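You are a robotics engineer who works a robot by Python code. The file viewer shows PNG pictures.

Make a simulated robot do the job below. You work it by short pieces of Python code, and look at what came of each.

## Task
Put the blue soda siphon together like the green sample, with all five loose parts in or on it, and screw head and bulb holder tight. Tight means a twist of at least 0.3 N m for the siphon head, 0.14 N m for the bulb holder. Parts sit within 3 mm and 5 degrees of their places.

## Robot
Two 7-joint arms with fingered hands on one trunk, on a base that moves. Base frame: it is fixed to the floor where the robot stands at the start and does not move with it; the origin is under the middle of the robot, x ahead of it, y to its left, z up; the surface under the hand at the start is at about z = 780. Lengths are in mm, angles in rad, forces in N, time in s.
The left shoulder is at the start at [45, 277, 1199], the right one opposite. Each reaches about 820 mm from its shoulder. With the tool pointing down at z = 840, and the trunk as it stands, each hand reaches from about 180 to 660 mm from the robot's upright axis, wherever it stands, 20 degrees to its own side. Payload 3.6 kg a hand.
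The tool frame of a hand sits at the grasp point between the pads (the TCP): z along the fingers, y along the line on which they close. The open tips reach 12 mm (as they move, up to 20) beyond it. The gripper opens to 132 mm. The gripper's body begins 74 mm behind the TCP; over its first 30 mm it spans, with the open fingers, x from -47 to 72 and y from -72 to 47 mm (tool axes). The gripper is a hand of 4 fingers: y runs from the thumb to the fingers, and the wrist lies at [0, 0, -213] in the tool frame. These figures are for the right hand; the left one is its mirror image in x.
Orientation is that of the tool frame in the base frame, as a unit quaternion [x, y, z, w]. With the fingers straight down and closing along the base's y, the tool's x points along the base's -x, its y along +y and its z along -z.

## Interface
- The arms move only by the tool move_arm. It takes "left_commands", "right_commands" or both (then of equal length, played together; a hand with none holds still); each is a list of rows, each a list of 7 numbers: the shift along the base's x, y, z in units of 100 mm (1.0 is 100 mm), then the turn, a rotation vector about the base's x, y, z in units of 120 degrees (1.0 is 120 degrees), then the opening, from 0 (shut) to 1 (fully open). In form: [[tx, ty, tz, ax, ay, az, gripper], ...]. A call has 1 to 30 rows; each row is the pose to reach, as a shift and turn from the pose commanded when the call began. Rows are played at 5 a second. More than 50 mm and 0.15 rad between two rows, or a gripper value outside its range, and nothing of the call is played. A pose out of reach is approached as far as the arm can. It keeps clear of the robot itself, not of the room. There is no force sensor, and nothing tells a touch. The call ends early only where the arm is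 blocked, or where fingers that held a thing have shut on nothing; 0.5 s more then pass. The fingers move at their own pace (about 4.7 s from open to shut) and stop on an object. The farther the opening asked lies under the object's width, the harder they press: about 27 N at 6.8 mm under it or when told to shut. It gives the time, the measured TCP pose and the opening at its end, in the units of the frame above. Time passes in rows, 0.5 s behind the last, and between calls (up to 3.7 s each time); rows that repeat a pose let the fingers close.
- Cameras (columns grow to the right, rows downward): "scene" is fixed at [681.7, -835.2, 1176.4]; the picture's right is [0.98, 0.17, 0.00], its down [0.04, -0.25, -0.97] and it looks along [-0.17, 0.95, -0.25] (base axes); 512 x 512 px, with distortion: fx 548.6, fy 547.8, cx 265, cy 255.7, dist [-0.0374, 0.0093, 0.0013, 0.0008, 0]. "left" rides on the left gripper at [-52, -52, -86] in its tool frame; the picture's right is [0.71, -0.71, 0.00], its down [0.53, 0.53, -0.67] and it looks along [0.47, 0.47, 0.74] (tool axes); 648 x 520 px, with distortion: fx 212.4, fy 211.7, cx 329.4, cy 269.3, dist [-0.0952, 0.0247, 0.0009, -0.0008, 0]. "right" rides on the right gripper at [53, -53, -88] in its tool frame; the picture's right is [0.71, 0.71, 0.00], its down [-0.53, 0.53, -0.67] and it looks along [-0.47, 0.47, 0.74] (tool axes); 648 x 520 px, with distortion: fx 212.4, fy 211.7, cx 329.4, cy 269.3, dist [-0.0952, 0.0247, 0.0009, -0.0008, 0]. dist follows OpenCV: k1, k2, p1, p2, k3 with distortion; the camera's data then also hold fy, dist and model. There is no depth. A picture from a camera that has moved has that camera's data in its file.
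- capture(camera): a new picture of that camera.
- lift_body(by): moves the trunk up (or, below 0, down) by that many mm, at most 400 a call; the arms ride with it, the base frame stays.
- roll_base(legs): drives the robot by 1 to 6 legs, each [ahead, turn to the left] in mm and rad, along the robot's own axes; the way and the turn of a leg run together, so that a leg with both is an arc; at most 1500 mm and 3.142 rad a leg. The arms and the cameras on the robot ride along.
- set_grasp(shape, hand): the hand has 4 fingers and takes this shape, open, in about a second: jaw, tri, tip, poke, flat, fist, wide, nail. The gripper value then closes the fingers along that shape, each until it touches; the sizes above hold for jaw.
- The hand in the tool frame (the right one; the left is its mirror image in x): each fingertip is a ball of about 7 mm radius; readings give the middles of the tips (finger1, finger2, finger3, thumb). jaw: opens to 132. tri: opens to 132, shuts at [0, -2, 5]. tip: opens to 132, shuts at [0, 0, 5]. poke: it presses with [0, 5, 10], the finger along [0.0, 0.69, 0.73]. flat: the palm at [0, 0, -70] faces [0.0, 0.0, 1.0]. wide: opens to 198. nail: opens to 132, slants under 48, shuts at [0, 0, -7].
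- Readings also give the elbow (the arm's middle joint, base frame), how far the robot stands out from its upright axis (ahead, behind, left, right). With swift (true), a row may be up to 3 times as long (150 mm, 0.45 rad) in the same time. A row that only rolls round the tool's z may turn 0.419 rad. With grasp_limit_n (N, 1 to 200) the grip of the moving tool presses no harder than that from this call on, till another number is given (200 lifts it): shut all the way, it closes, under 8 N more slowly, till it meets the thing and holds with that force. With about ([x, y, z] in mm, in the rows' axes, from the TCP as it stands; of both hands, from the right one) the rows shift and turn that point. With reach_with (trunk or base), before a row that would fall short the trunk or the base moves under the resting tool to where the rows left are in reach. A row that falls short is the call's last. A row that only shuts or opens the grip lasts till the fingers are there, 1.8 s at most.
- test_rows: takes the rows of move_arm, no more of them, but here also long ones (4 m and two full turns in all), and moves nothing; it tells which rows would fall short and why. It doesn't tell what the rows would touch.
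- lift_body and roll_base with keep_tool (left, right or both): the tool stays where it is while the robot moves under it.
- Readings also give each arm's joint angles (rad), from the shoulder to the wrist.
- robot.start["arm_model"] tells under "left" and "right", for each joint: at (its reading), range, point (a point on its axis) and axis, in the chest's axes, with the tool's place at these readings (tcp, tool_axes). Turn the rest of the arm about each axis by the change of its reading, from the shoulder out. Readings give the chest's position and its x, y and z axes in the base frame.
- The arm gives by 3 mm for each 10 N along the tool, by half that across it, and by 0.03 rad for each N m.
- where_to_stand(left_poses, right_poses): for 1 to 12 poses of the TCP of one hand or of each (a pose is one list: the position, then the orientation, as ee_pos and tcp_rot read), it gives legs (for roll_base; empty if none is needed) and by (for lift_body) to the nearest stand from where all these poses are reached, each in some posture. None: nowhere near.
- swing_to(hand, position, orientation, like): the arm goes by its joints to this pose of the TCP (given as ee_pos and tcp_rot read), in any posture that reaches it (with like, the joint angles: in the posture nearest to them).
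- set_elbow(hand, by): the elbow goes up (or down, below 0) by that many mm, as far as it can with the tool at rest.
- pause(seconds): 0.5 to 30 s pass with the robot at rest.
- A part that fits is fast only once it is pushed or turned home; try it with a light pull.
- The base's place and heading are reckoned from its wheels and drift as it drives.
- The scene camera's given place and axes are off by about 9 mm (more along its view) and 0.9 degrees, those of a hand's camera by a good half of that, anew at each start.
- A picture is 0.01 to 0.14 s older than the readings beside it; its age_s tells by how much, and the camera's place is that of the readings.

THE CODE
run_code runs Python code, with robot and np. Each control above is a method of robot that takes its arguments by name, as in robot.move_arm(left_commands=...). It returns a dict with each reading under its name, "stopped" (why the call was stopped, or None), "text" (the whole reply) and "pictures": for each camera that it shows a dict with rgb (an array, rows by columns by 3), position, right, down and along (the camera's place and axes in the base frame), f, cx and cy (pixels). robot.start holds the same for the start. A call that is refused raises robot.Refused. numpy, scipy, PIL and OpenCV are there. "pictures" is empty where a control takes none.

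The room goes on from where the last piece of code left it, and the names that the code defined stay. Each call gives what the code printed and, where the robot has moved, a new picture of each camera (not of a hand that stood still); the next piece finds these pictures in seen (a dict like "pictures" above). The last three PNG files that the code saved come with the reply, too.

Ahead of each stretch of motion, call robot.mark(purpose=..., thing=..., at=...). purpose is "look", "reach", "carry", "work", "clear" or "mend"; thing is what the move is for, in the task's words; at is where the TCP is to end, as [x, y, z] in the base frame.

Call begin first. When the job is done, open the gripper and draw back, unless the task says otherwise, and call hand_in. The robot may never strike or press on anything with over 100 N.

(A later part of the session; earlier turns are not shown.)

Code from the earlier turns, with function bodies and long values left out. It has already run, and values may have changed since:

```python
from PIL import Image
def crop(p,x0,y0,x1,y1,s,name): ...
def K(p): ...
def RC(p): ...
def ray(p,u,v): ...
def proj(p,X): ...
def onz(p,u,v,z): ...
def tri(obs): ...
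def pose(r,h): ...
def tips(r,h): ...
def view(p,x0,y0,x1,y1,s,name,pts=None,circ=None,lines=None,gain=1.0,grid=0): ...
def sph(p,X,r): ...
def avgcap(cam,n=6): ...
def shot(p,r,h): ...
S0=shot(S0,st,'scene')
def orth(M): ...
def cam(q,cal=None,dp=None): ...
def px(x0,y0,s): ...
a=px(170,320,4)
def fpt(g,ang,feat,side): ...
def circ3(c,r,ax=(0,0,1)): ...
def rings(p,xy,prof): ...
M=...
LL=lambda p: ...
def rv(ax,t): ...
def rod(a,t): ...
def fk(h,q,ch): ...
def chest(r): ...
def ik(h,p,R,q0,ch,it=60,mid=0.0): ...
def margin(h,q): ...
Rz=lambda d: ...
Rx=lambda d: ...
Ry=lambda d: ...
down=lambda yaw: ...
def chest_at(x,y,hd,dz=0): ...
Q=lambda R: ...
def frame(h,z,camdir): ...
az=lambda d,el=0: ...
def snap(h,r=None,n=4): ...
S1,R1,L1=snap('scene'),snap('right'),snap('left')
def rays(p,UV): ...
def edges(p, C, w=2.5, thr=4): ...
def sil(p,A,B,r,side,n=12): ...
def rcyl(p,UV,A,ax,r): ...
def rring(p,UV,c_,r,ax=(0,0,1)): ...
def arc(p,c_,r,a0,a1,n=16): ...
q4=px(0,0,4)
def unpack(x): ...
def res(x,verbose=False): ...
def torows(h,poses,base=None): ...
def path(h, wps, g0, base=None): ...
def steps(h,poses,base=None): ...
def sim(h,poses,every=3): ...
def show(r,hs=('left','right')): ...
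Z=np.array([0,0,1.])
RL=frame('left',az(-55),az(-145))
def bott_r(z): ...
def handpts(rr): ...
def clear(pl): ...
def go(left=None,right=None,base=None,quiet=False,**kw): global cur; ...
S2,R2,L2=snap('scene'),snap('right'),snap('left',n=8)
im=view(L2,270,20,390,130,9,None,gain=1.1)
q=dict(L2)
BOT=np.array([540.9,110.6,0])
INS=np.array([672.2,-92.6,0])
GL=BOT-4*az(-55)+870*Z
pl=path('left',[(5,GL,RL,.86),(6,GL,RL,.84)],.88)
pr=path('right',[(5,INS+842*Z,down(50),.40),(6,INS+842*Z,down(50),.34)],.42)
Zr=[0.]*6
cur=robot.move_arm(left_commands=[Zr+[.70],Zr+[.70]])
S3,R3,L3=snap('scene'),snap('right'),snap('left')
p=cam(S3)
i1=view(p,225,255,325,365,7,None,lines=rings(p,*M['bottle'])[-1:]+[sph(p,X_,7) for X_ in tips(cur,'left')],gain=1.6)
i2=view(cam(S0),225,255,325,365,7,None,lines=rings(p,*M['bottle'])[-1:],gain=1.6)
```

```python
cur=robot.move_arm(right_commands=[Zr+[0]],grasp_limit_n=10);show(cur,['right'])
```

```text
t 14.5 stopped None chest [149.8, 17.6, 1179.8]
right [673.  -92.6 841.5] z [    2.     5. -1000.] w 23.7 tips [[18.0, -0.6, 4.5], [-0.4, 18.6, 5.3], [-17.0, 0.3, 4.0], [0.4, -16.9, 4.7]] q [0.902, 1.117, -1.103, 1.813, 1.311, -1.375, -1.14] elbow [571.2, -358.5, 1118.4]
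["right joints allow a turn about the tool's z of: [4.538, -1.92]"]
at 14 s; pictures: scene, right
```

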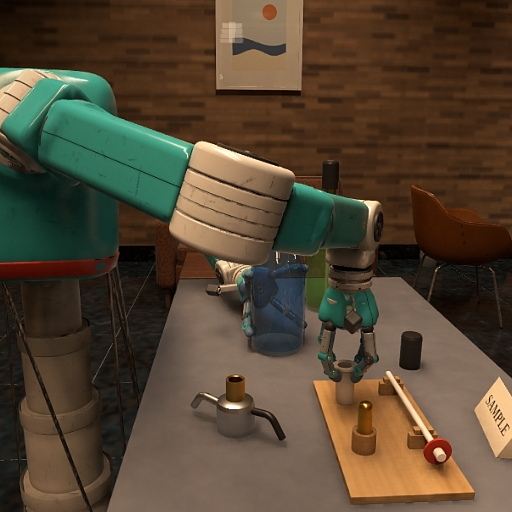

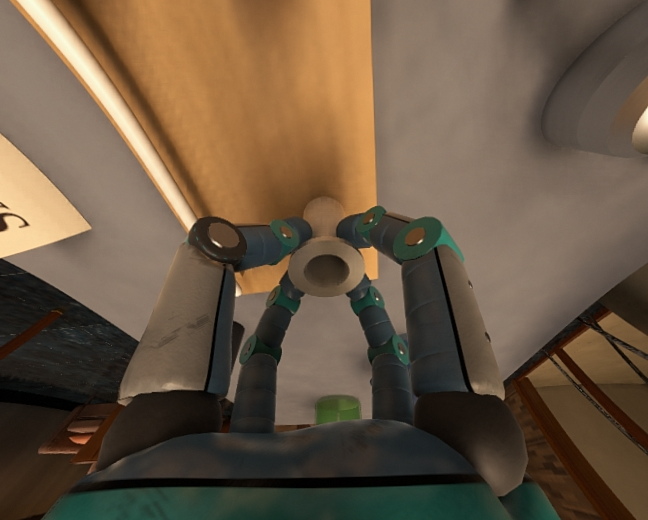

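```python
robot.mark(purpose='carry',thing='white neck insert',at=[541,111,1020])
pr=path('right',[(3,INS+885*Z,down(50),0),(8,np.array([630,-25,1045]),down(48),0),(12,np.array([552,93,1090]),down(45),0),(15,BOT+1069*Z,down(45),0),(16,BOT+1068*Z,down(45),0)],0)
print(steps('right',pr));go(right=pr)
S4,R4,L4=snap('scene'),snap('right'),snap('left');r4=cur
def held(p,r,prof,off=(0,0)):
    t,R=pose(r,'right');return [proj(p,circ3(t+R@np.array([off[0],off[1],z]),rr,R[:,2])) for z,rr in prof]
def triple(Sx,Rx_,Lx,r,prof,bprof=[(1008,18.5)],rbox=(250,130,400,310),sbox=(240,165,320,255),ov=True):
    f=lambda p:(held(p,r,prof)+rings(p,BOT,bprof)) if ov else None
    p=cam(Sx);view(p,*sbox,10,'a.png',lines=f(p),gain=1.7,grid=10)
    p=cam(Rx_);view(p,*rbox,6,'b.png',lines=f(p),gain=1.4,grid=20)
    p=cam(Lx);view(p,0,190,180,350,6,'c.png',lines=f(p),gain=1.6,grid=20)
triple(S4,R4,L4,r4,[(-7,19),(50.5,13.5)])
```

```text
(np.float64(46.04516776099269), 0.013089969389957563)
t 18.2 stopped None chest [148.4, 17.5, 1178.1]
right [ 542.5  110.6 1067.6] z [   -4.    -6. -1000.] w 23.1 tips [[18.0, -0.6, 4.5], [-0.4, 18.6, 5.3], [-17.2, 0.3, 5.3], [0.4, -16.9, 4.7]] q [1.569, 0.682, -1.093, 1.82, 1.714, -1.735, -0.445] elbow [608.3, -167.8, 1233.9]
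["right joints allow a turn about the tool's z of: [3.491, -2.443]"]
at 18 s; pictures: scene, right, a.png, b.png, c.png
```

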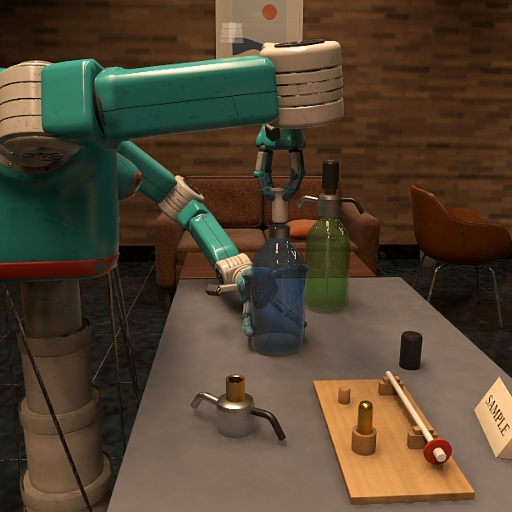

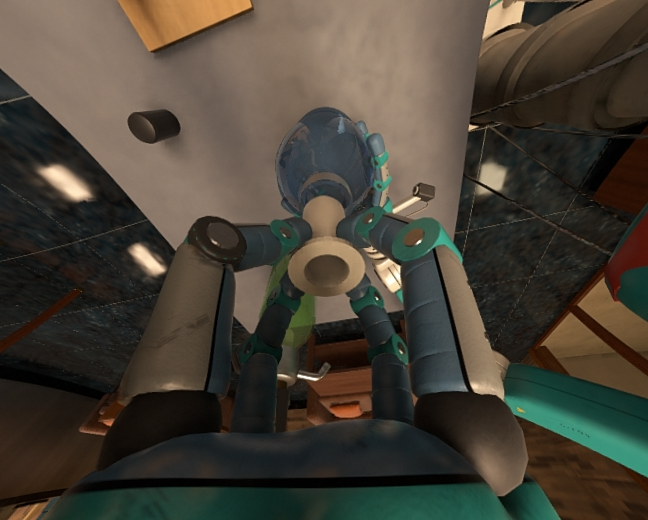

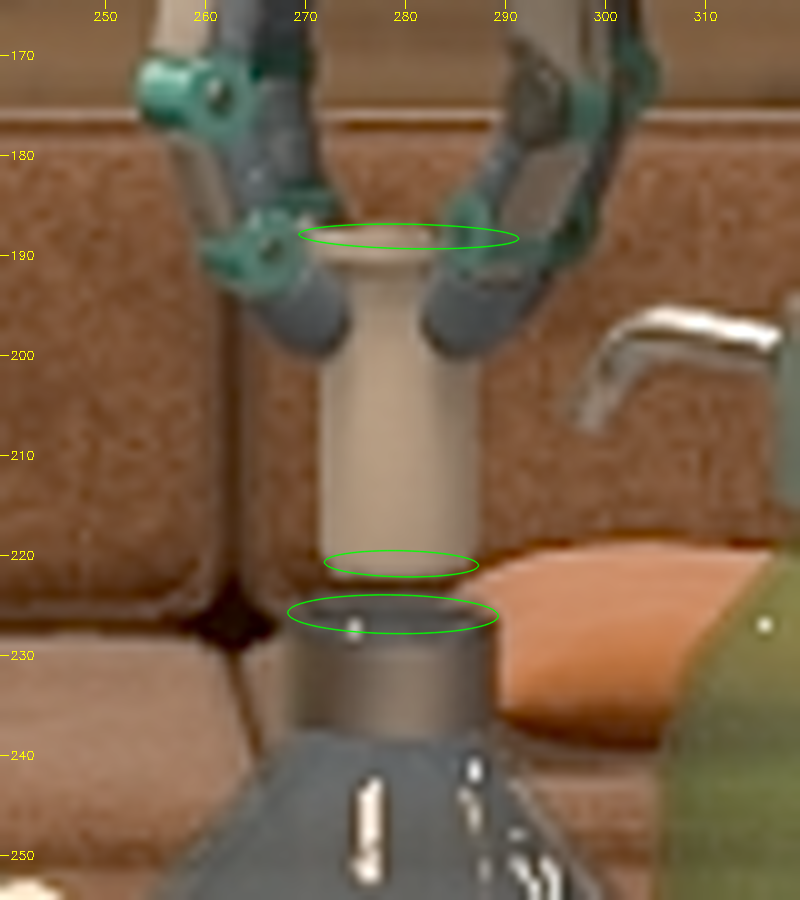

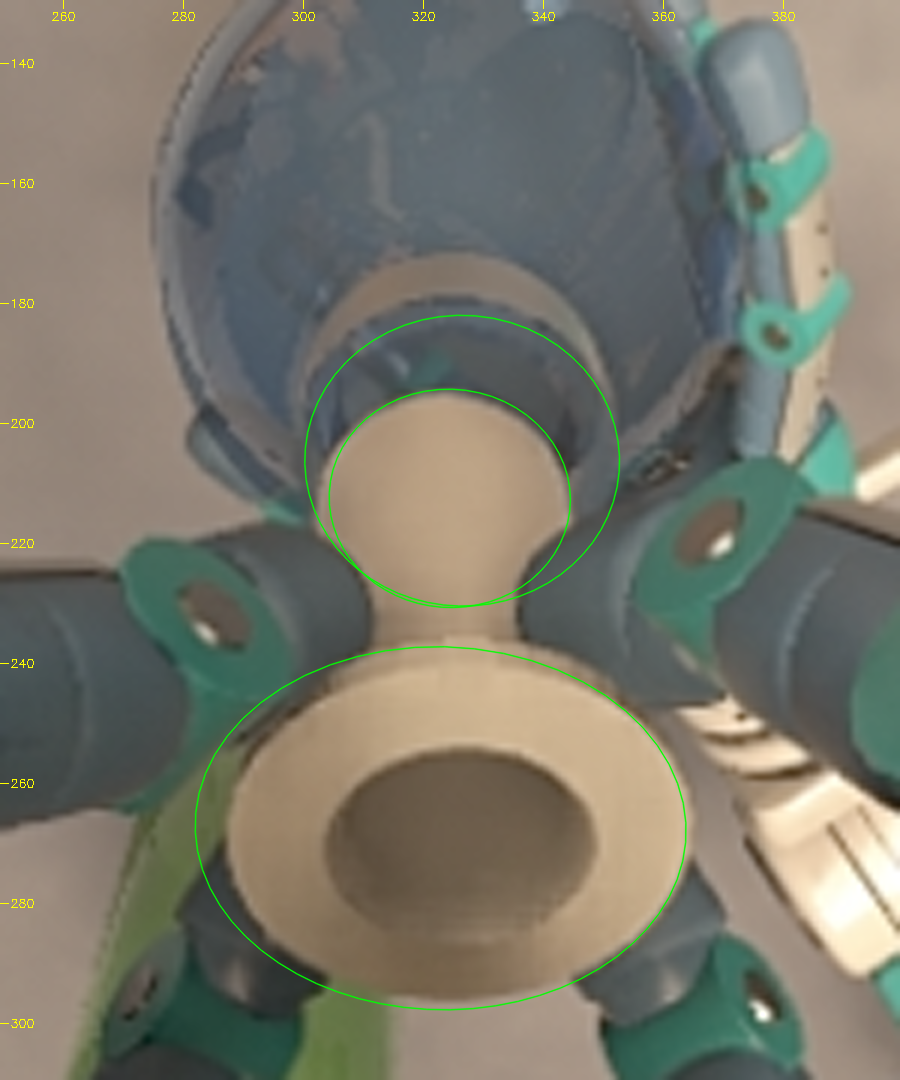

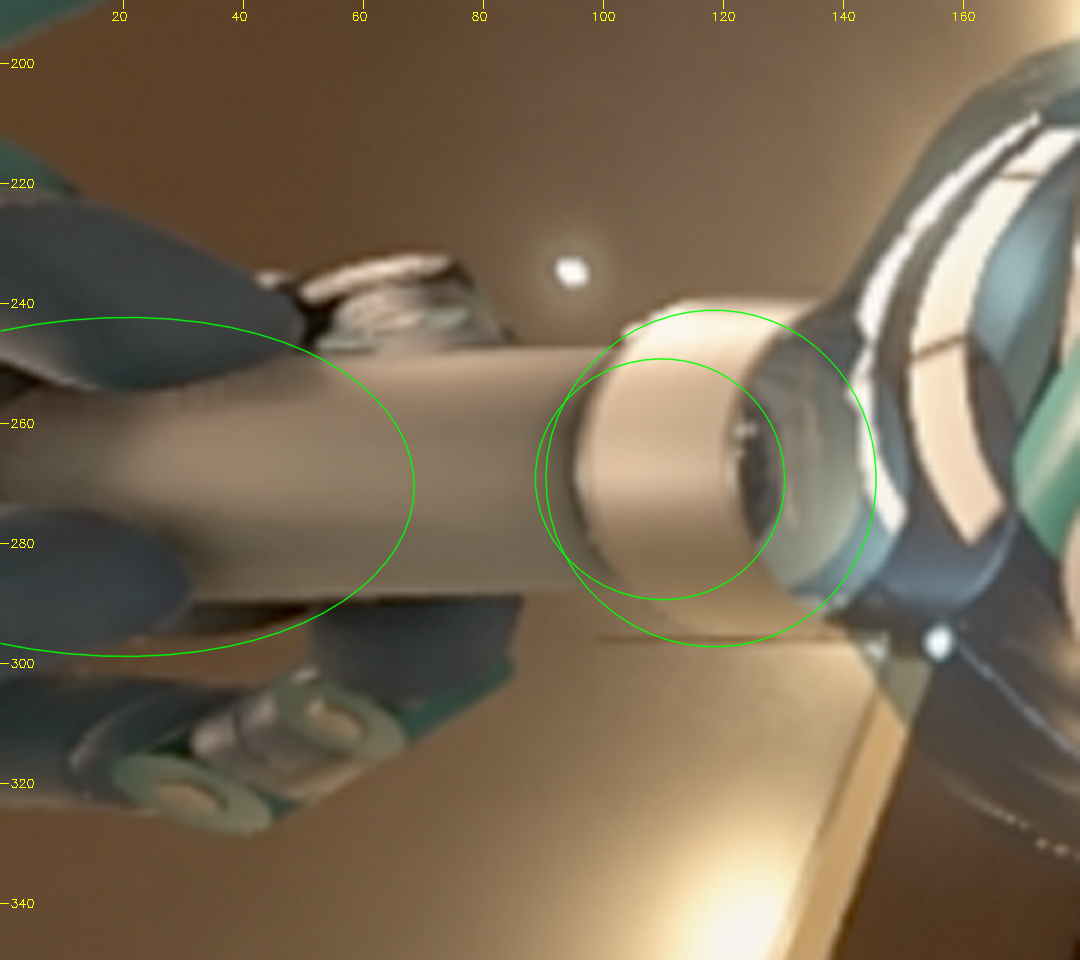

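```python
def rel(rows,h='right',quiet=False,**kw):
    # rows: (shift mm, rotvec deg, grip)
    global cur
    cur=robot.move_arm(**{h+'_commands':[[*(np.array(s,float)/100).tolist(),*(np.array(w,float)/120).tolist(),float(g_)] for s,w,g_ in rows]},**kw)
    if not quiet: show(cur,[h]);print('left',cur['left_ee_pos'],cur['left_width'])
rel([([.4,.2,z],[0,1.7,0],0) for z in(-2,-6,-11,-17,-25,-34,-42,-46)])
S5,R5,L5=snap('scene'),snap('right'),snap('left');r5=cur
triple(S5,R5,L5,r5,[(-7,19)])
```

```text
t 20.3 stopped None chest [148.4, 17.5, 1178.1]
right [ 542.   111.3 1019.9] z [ -32.   -0. -999.] w 23.7 tips [[18.0, -0.6, 4.5], [-0.4, 18.6, 5.3], [-17.2, 0.3, 5.3], [0.4, -16.9, 4.7]] q [1.48, 0.67, -1.134, 1.836, 1.641, -1.672, -0.459] elbow [612.8, -167.1, 1200.9]
["right joints allow a turn about the tool's z of: [3.491, -2.443]"]
left [538.5, 113.8, 869.8] 141.0
at 20 s; pictures: scene, right, a.png, b.png, c.png
```

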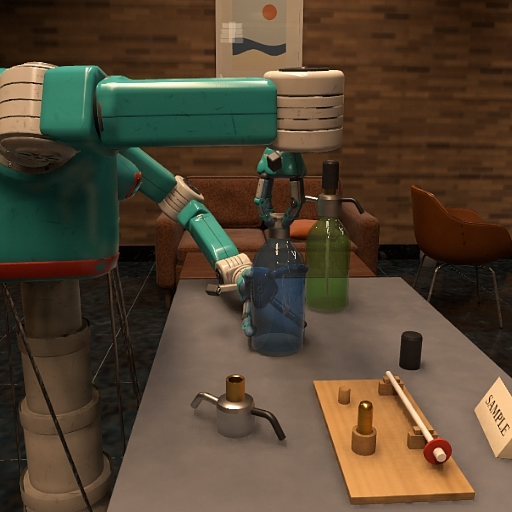

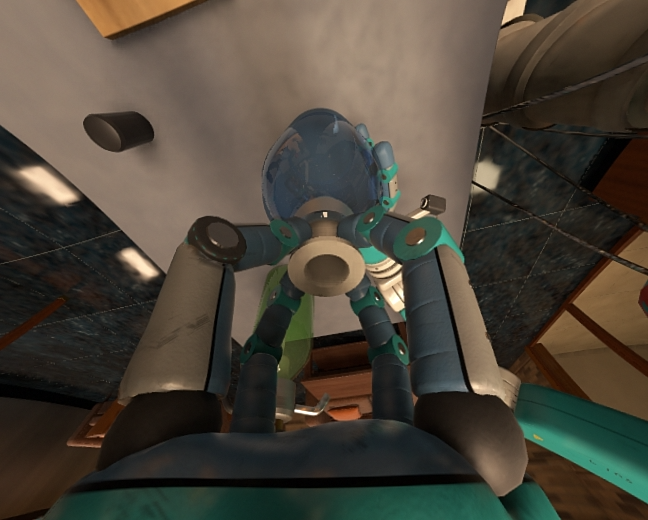

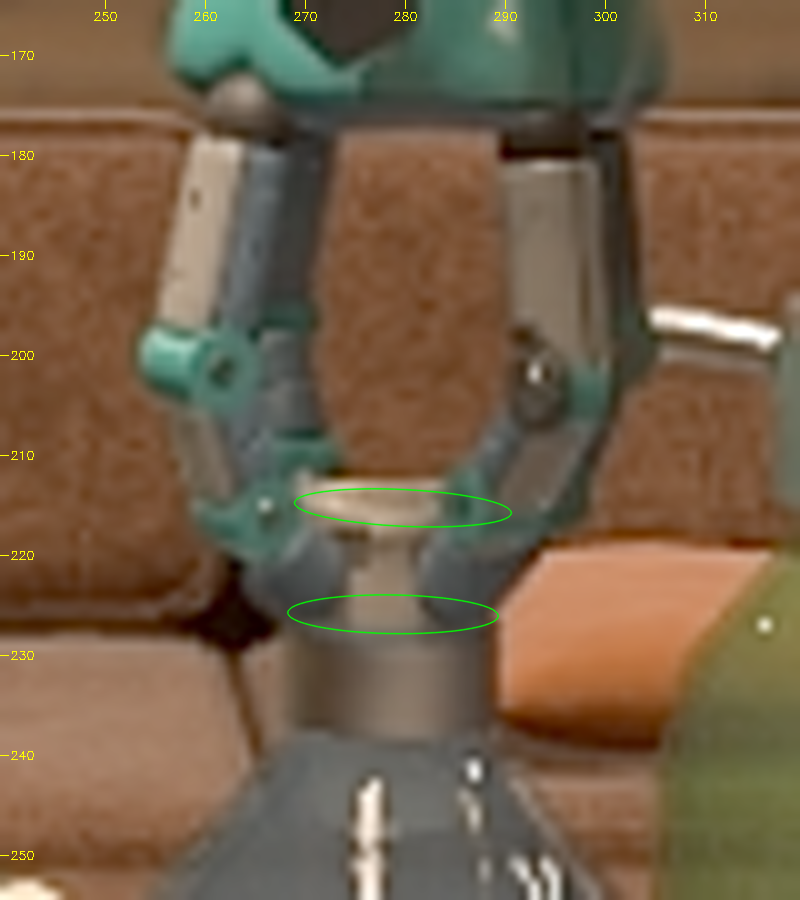

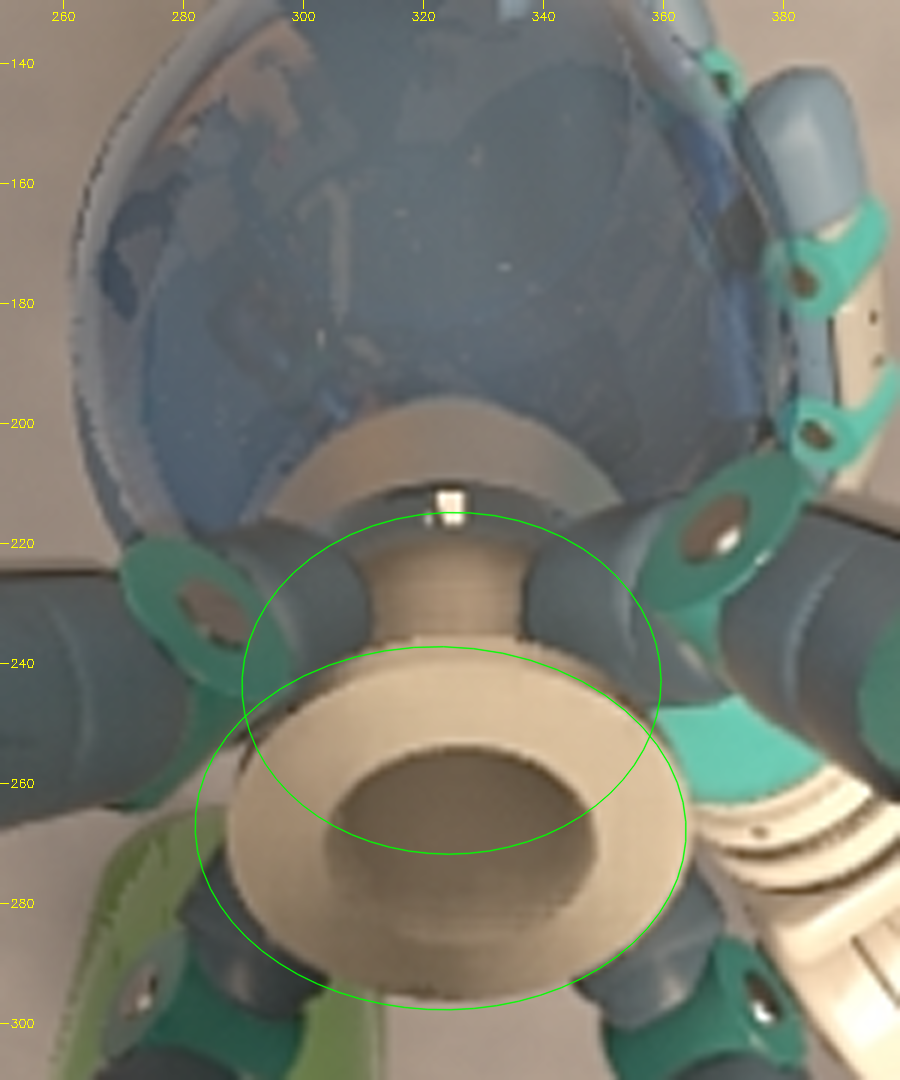

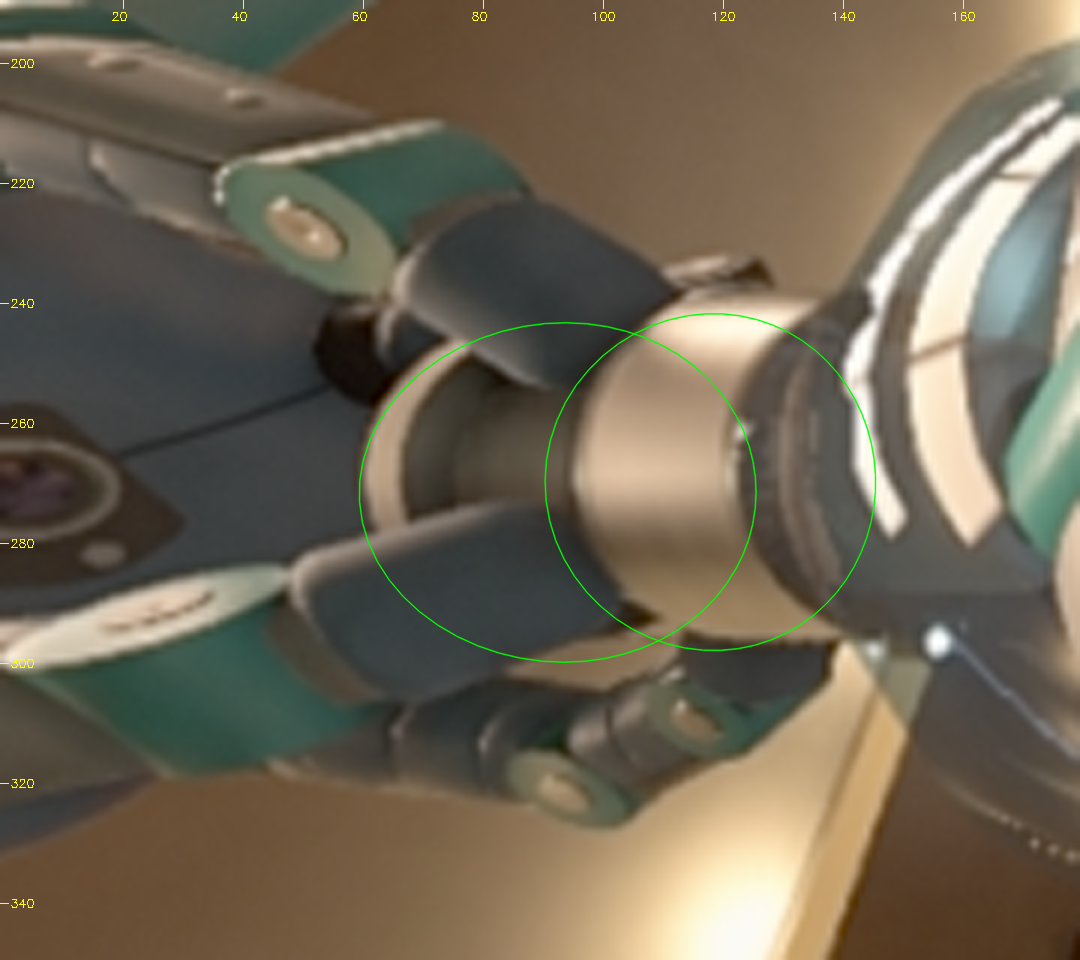

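```python
robot.mark(purpose='clear',thing='white neck insert',at=[541,111,1020])
rel([([0,0,0],[0,0,0],.36)])
S6,R6,L6=snap('scene'),snap('right'),snap('left');r6=cur
triple(S6,R6,L6,r6,[],bprof=[(1009.5,18.3)],sbox=(240,185,320,275))
```

```text
t 21.8 stopped None chest [148.4, 17.5, 1178.1]
right [ 542.   111.3 1020.1] z [ -32.   -0. -999.] w 47.3 tips [[29.4, -0.3, 5.4], [-0.1, 29.1, 4.4], [-30.3, 0.1, 5.1], [-0.3, -29.6, 5.1]] q [1.482, 0.672, -1.134, 1.836, 1.642, -1.672, -0.459] elbow [612.8, -167.1, 1200.9]
["right joints allow a turn about the tool's z of: [3.491, -2.443]"]
left [538.4, 113.9, 869.7] 141.0
at 22 s; pictures: scene, right, a.png, b.png, c.png
```

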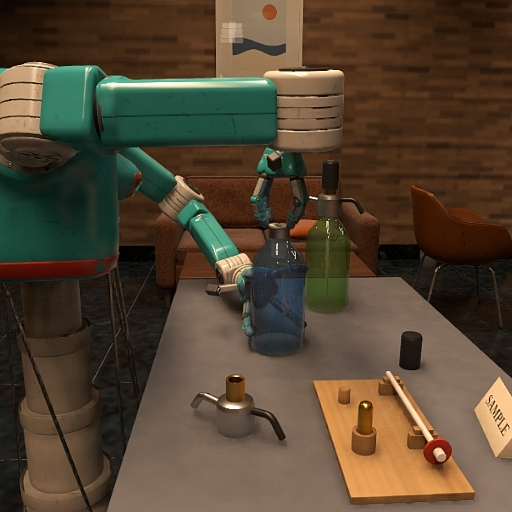

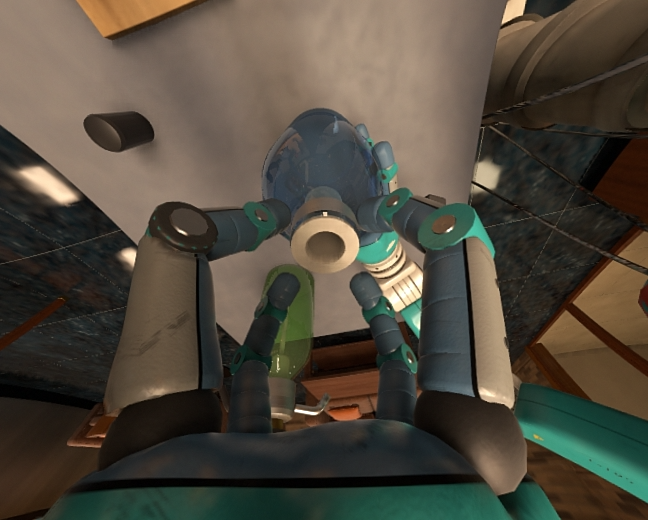

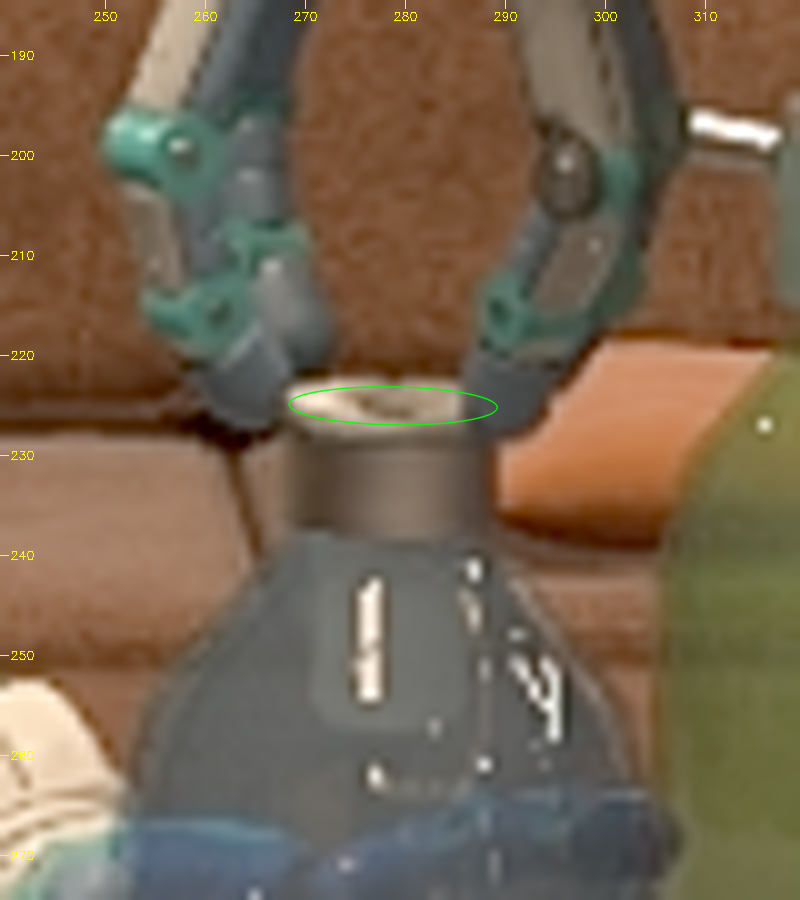

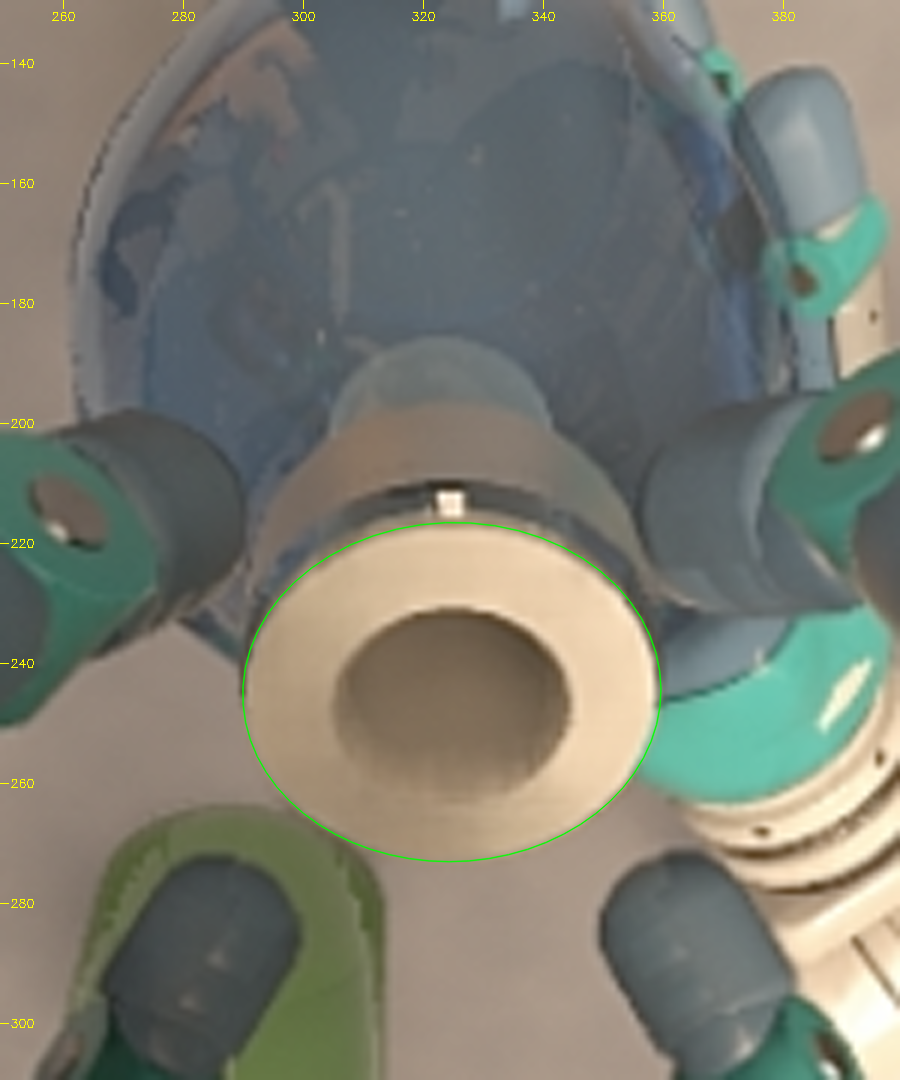

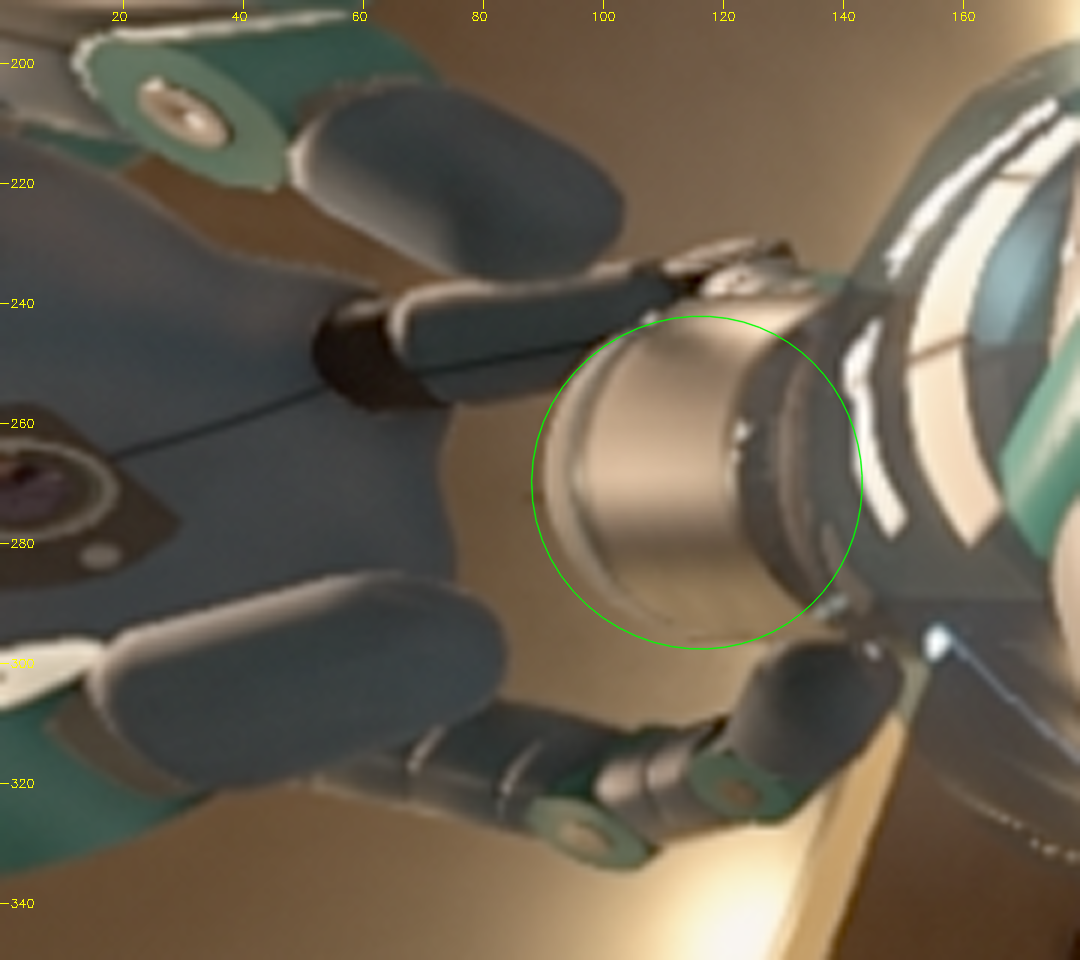

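```python
robot.mark(purpose='reach',thing='riser tube',at=[786,-232,820])
pr=path('right',[(3,BOT+[3,-3,1052],down(46),.36),(7,np.array([635,-20,1030]),down(50),.36),(13,np.array([765,-200,905]),down(58),.36),(17,np.array([786,-232,856]),down(59),.36),(18,np.array([786,-232,855]),down(59),.36)],.36)
print(steps('right',pr));go(right=pr)
S7,R7,L7=snap('scene'),snap('right'),snap('left');r7=cur
view(cam(R7),240,150,410,350,6,'b.png',gain=1.2,grid=10)
view(cam(S7),390,370,490,480,10,'a.png',gain=1.3,lines=[sph(cam(S7),X_,7) for X_ in tips(cur,'right')])
view(cam(L7),320,100,400,240,8,'c.png',gain=1.5,grid=10,lines=[sph(cam(L7),X_,7) for X_ in tips(cur,'right')])
```

```text
(np.float64(51.20394746581489), 0.023271056693257942)
Traceback (most recent call last):
  File "code22", line 3, in <module>
    print(steps('right',pr));go(right=pr)
                             ~~^^^^^^^^^^
  File "code14", line 6, in go
    cur=robot.move_arm(**A,**kw)
Refused: row 6 steps farther than a row can; nothing moved
at 22 s; pictures: scene
```

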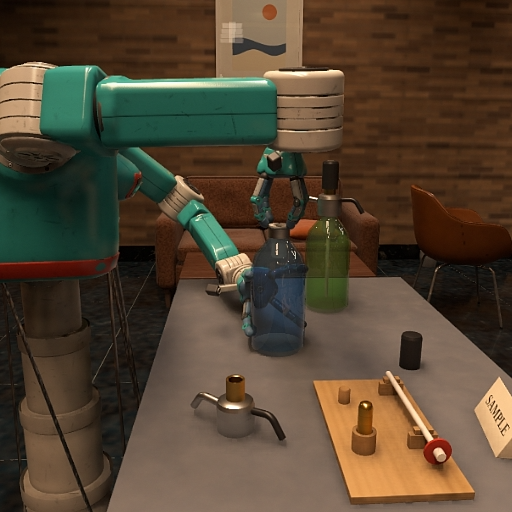

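```python
pr=path('right',[(3,BOT+[3,-3,1052],down(46),.36),(8,np.array([635,-20,1030]),down(50),.36),(15,np.array([765,-200,905]),down(58),.36),(19,np.array([786,-232,856]),down(59),.36),(20,np.array([786,-232,855]),down(59),.36)],.36)
print(steps('right',pr));go(right=pr)
S7,R7,L7=snap('scene'),snap('right'),snap('left');r7=cur
view(cam(R7),240,150,410,350,6,'b.png',gain=1.2,grid=10)
view(cam(S7),390,370,490,480,10,'a.png',gain=1.3,lines=[sph(cam(S7),X_,7) for X_ in tips(cur,'right')])
view(cam(L7),320,100,400,240,8,'c.png',gain=1.5,grid=10,lines=[sph(cam(L7),X_,7) for X_ in tips(cur,'right')])
```

```text
(np.float64(42.26540525035805), 0.01994662002279252)
t 26.3 stopped None chest [148.5, 17.4, 1178.9]
right [ 786.7 -232.5  855.4] z [    2.     4. -1000.] w 47.3 tips [[29.4, -0.3, 5.4], [-0.1, 29.1, 4.4], [-30.3, 0.1, 5.1], [-0.3, -29.6, 5.1]] q [0.916, 1.283, -1.121, 1.379, 1.539, -1.283, -1.887] elbow [559.3, -392.4, 1150.5]
["right joints allow a turn about the tool's z of: [4.887, -1.047]"]
at 26 s; pictures: scene, right, b.png, a.png, c.png
```

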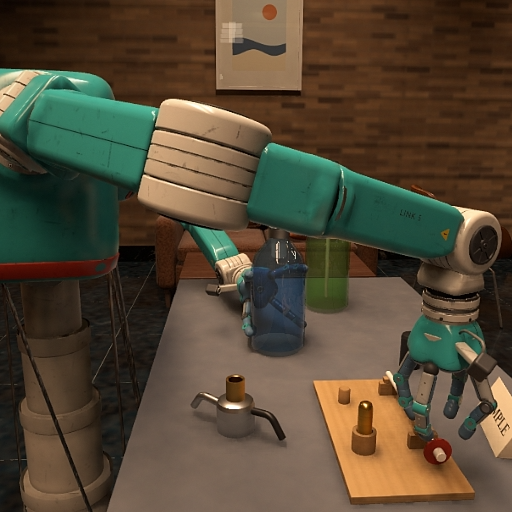

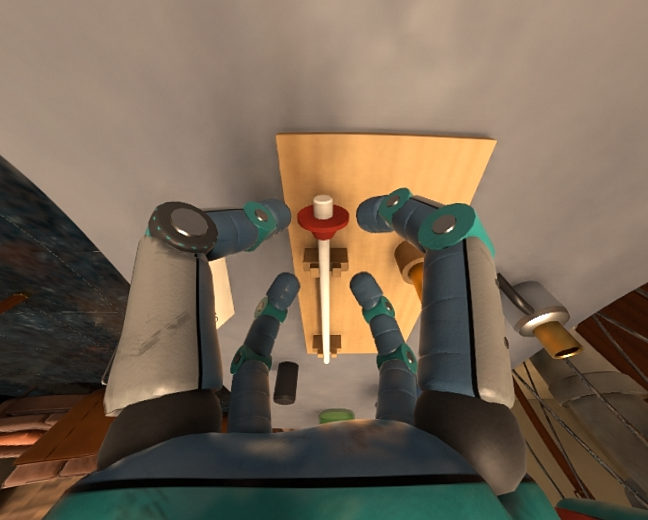

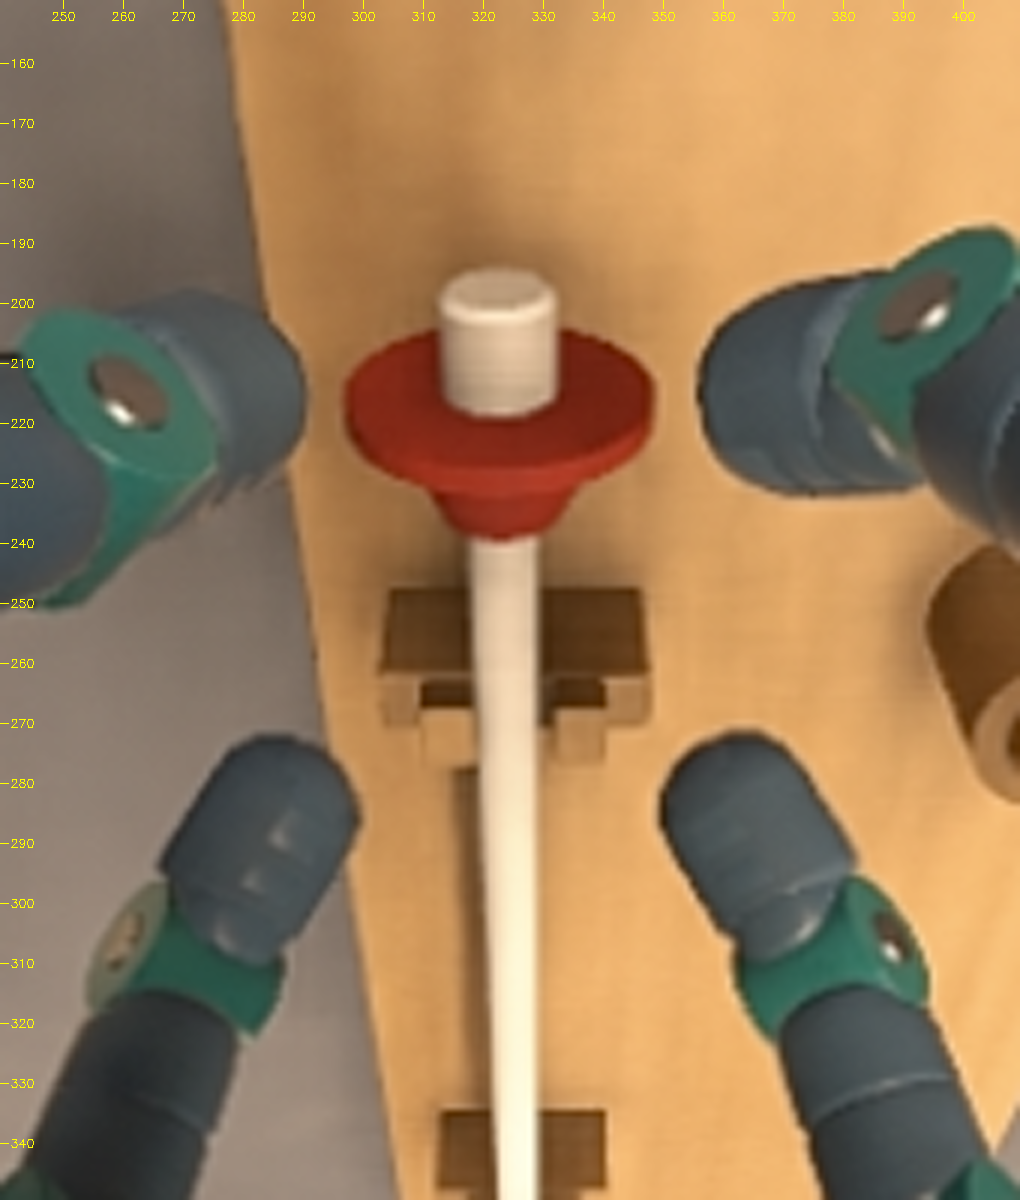

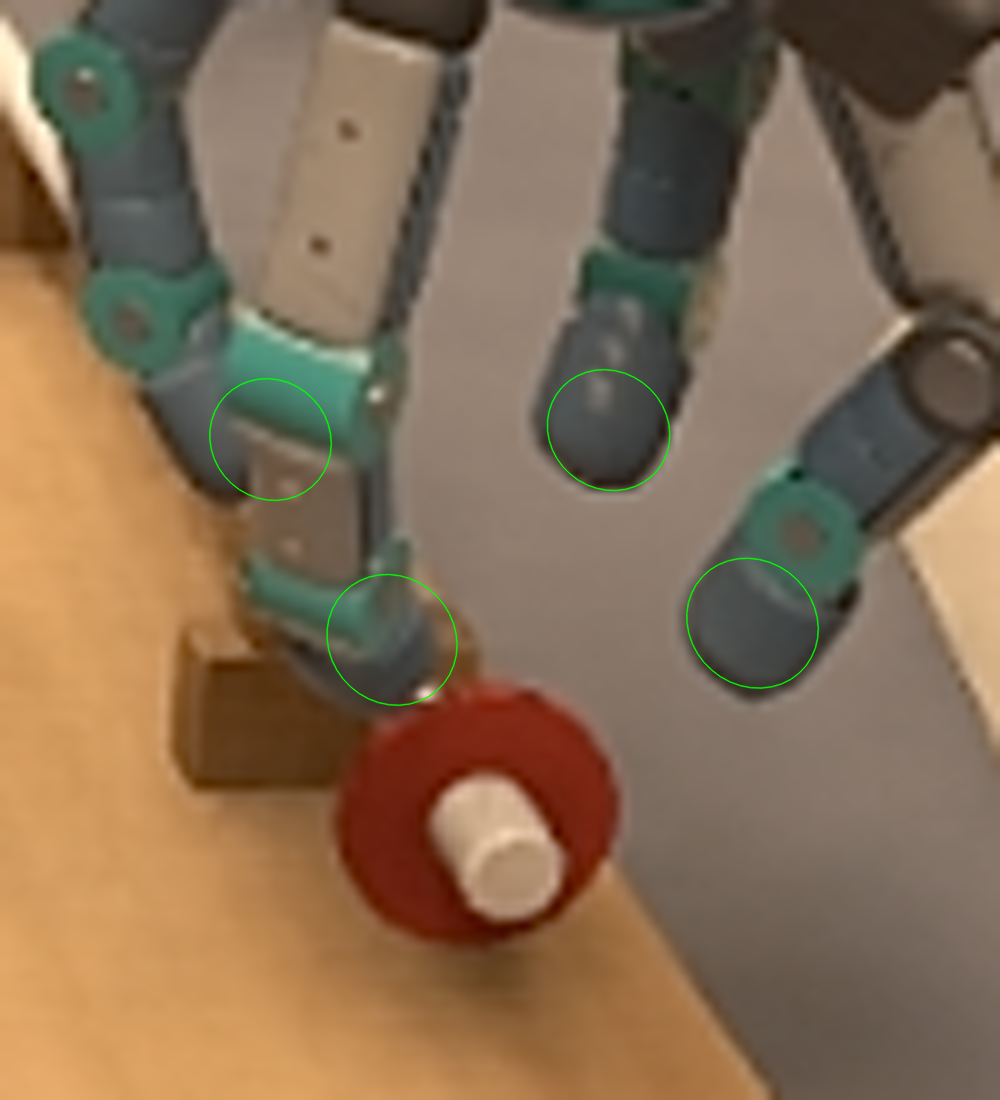

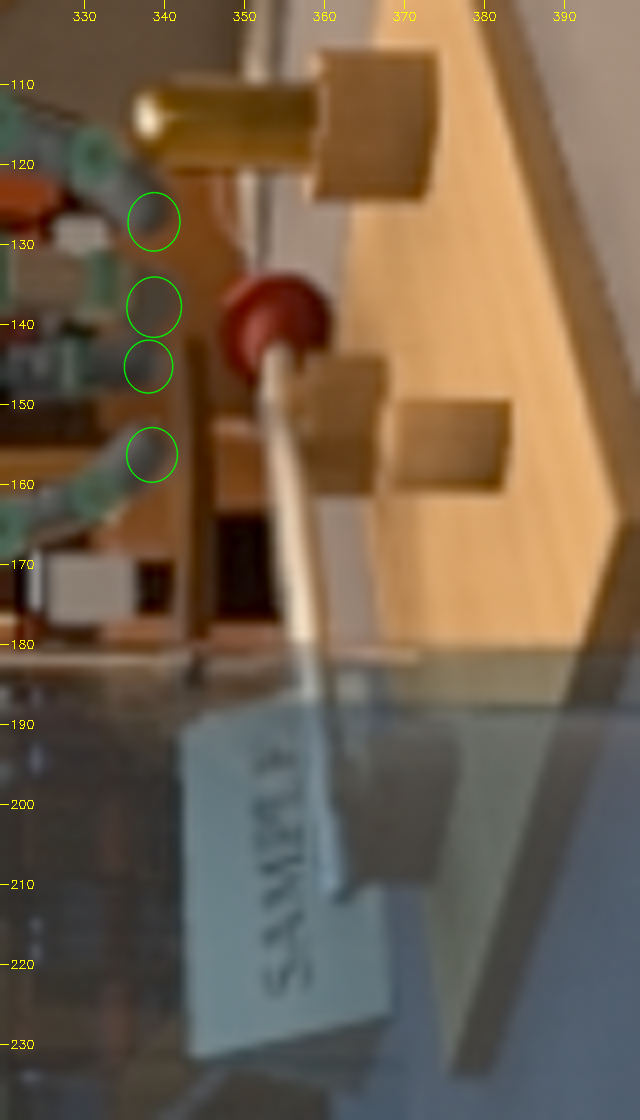

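```python
k7=px(240,150,6);ks=px(390,370,10);p=cam(R7);ps=cam(S7)
E_,e1=tri([(p,*k7(498,294)),(ps,*ks(514,873))]);G_,e2=tri([(p,*k7(499,389)),(ps,*ks(480,820))]);print(E_,e1,G_,e2)
Tt,e3=tri([(p,326.3,362.5),(cam(S0),*a(872,210)),(cam(R1),*q4(865,718))]);print(Tt,e3)
u=Tt-G_;Lt=np.linalg.norm(u);u/=Lt;print(u,Lt,np.degrees(np.arctan2(u[1],u[0])))
prof=[((E_-G_)@u,6),(0,6),(0,17),(3,17),(3,9.5),(15,6)]
f=lambda p:[proj(p,circ3(G_+s*u,rr,u)) for s,rr in prof]+[proj(p,np.linspace(G_,Tt,20))]
view(p,270,180,380,290,9,'a.png',lines=f(p),gain=1.3)
view(cam(R1),0,0,130,100,8,'b.png',lines=f(cam(R1)),gain=1.3)
print(prof,'block',(onz(p,*k7(447,708),816)-G_)@u)
print('left cam gasket',tri([(cam(L7),*px(320,100,8)(276,328)),(p,*k7(499,400))]))
for k in np.arange(-15,20,1.): pass
```

```text
[ 790.49 -246.16  814.28] [0.8, 0.8] [ 787.93 -235.81  814.1 ] [0.8, 0.8]
[736.3  -32.19 815.06] [0.4, 0.5, 0.1]
[-0.25  0.97  0.  ] 210.05798468867752 104.22760744954597
[(np.float64(-10.663913909316754), 6), (0, 6), (0, 17), (3, 17), (3, 9.5), (15, 6)] block 42.60633444639886
left cam gasket (array([ 788.26, -236.55,  816.31]), [0.6, 0.6])
at 26 s; pictures: a.png, b.png
```

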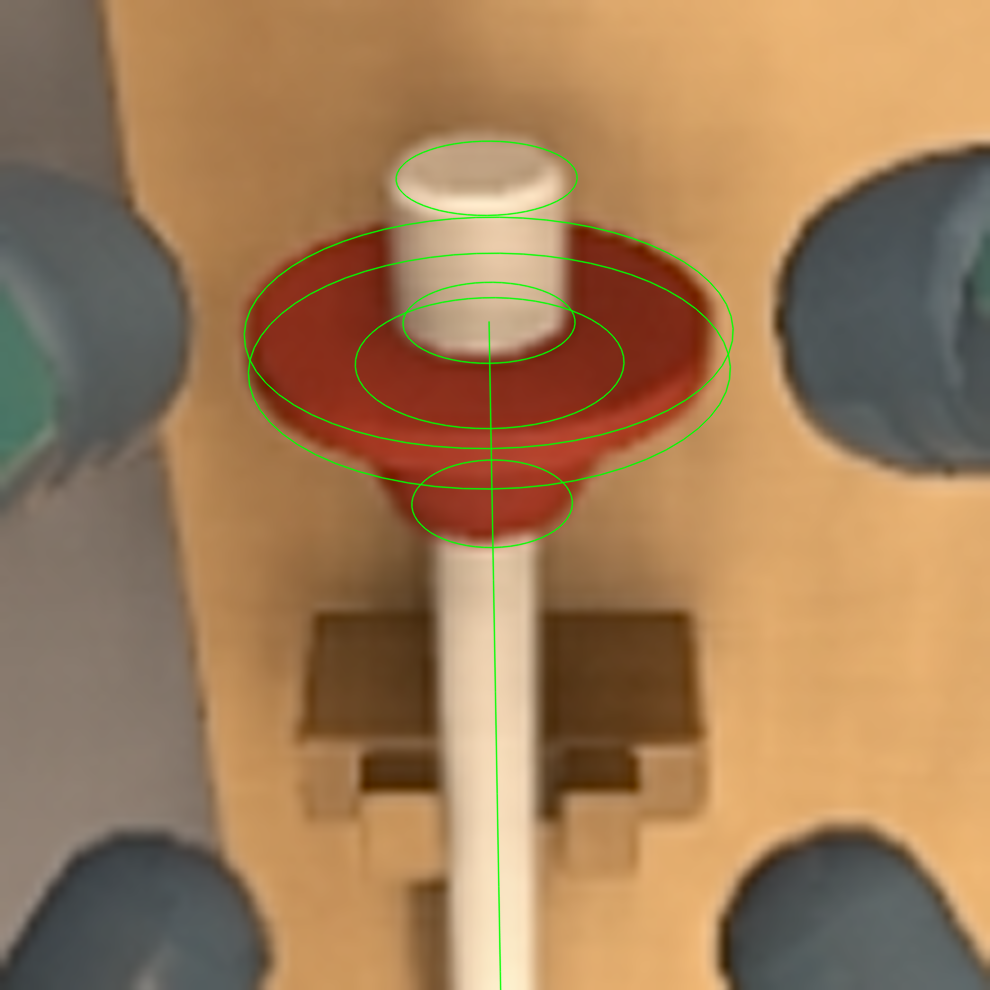

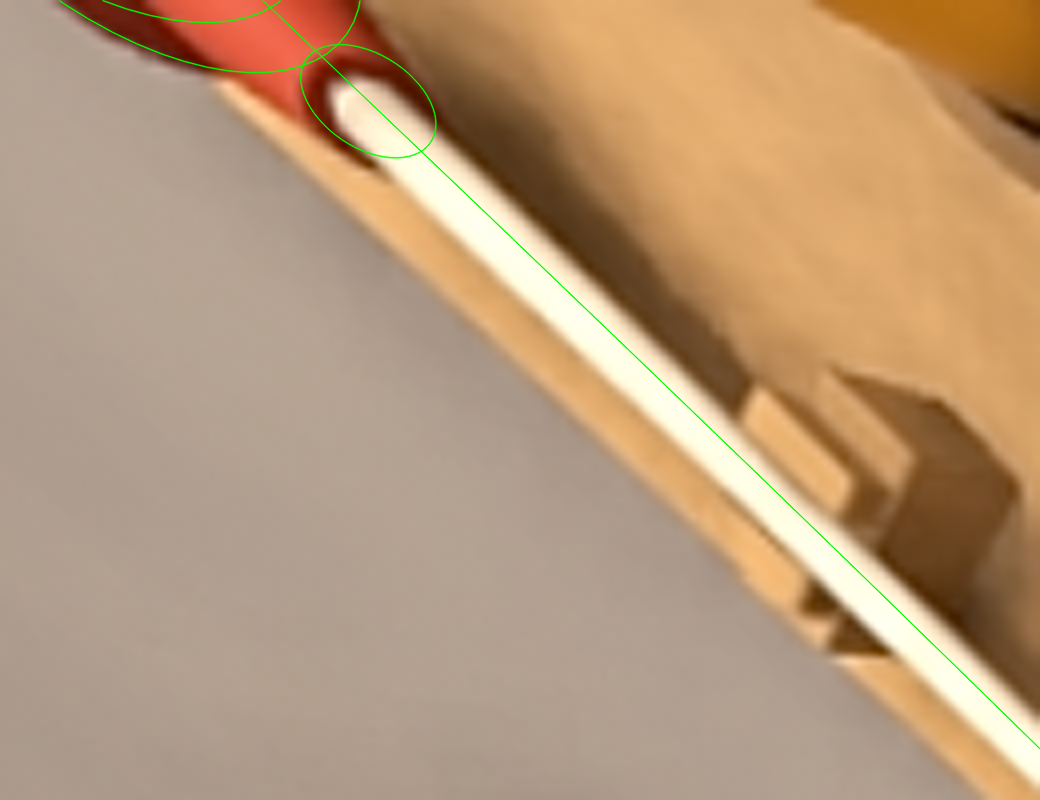

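```python
TG=np.array([787.6,-231.5,819.5])
pr=path('right',[(4,TG,down(59.2),.28),(5,TG,down(59.2),.26)],.36)
go(right=pr)
d=TG-pose(cur,'right')[0];print(d)
if np.abs(d).max()<1.3:
    rel([([0,0,0],[0,0,0],0)],grasp_limit_n=15)
S8,R8=snap('scene'),snap('right');r8=cur
view(cam(R8),230,190,420,400,5,'b.png',gain=1.3,grid=10)
view(cam(S8),370,360,490,490,8,'a.png',gain=1.3,lines=[sph(cam(S8),X_,7) for X_ in tips(cur,'right')])
```

```text
t 28.1 stopped None chest [148.5, 17.4, 1178.9]
right [ 786.7 -231.8  821.2] z [    1.    -6. -1000.] w 34.7 tips [[24.4, -1.3, 4.2], [-0.4, 24.1, 5.1], [-23.3, -0.4, 5.0], [0.3, -23.6, 5.4]] q [0.883, 1.222, -1.136, 1.318, 1.503, -1.236, -1.897] elbow [561.4, -385.3, 1135.4]
["right joints allow a turn about the tool's z of: [4.887, -1.047]"]
[ 0.9  0.3 -1.7]
at 28 s; pictures: scene, right, b.png, a.png
```

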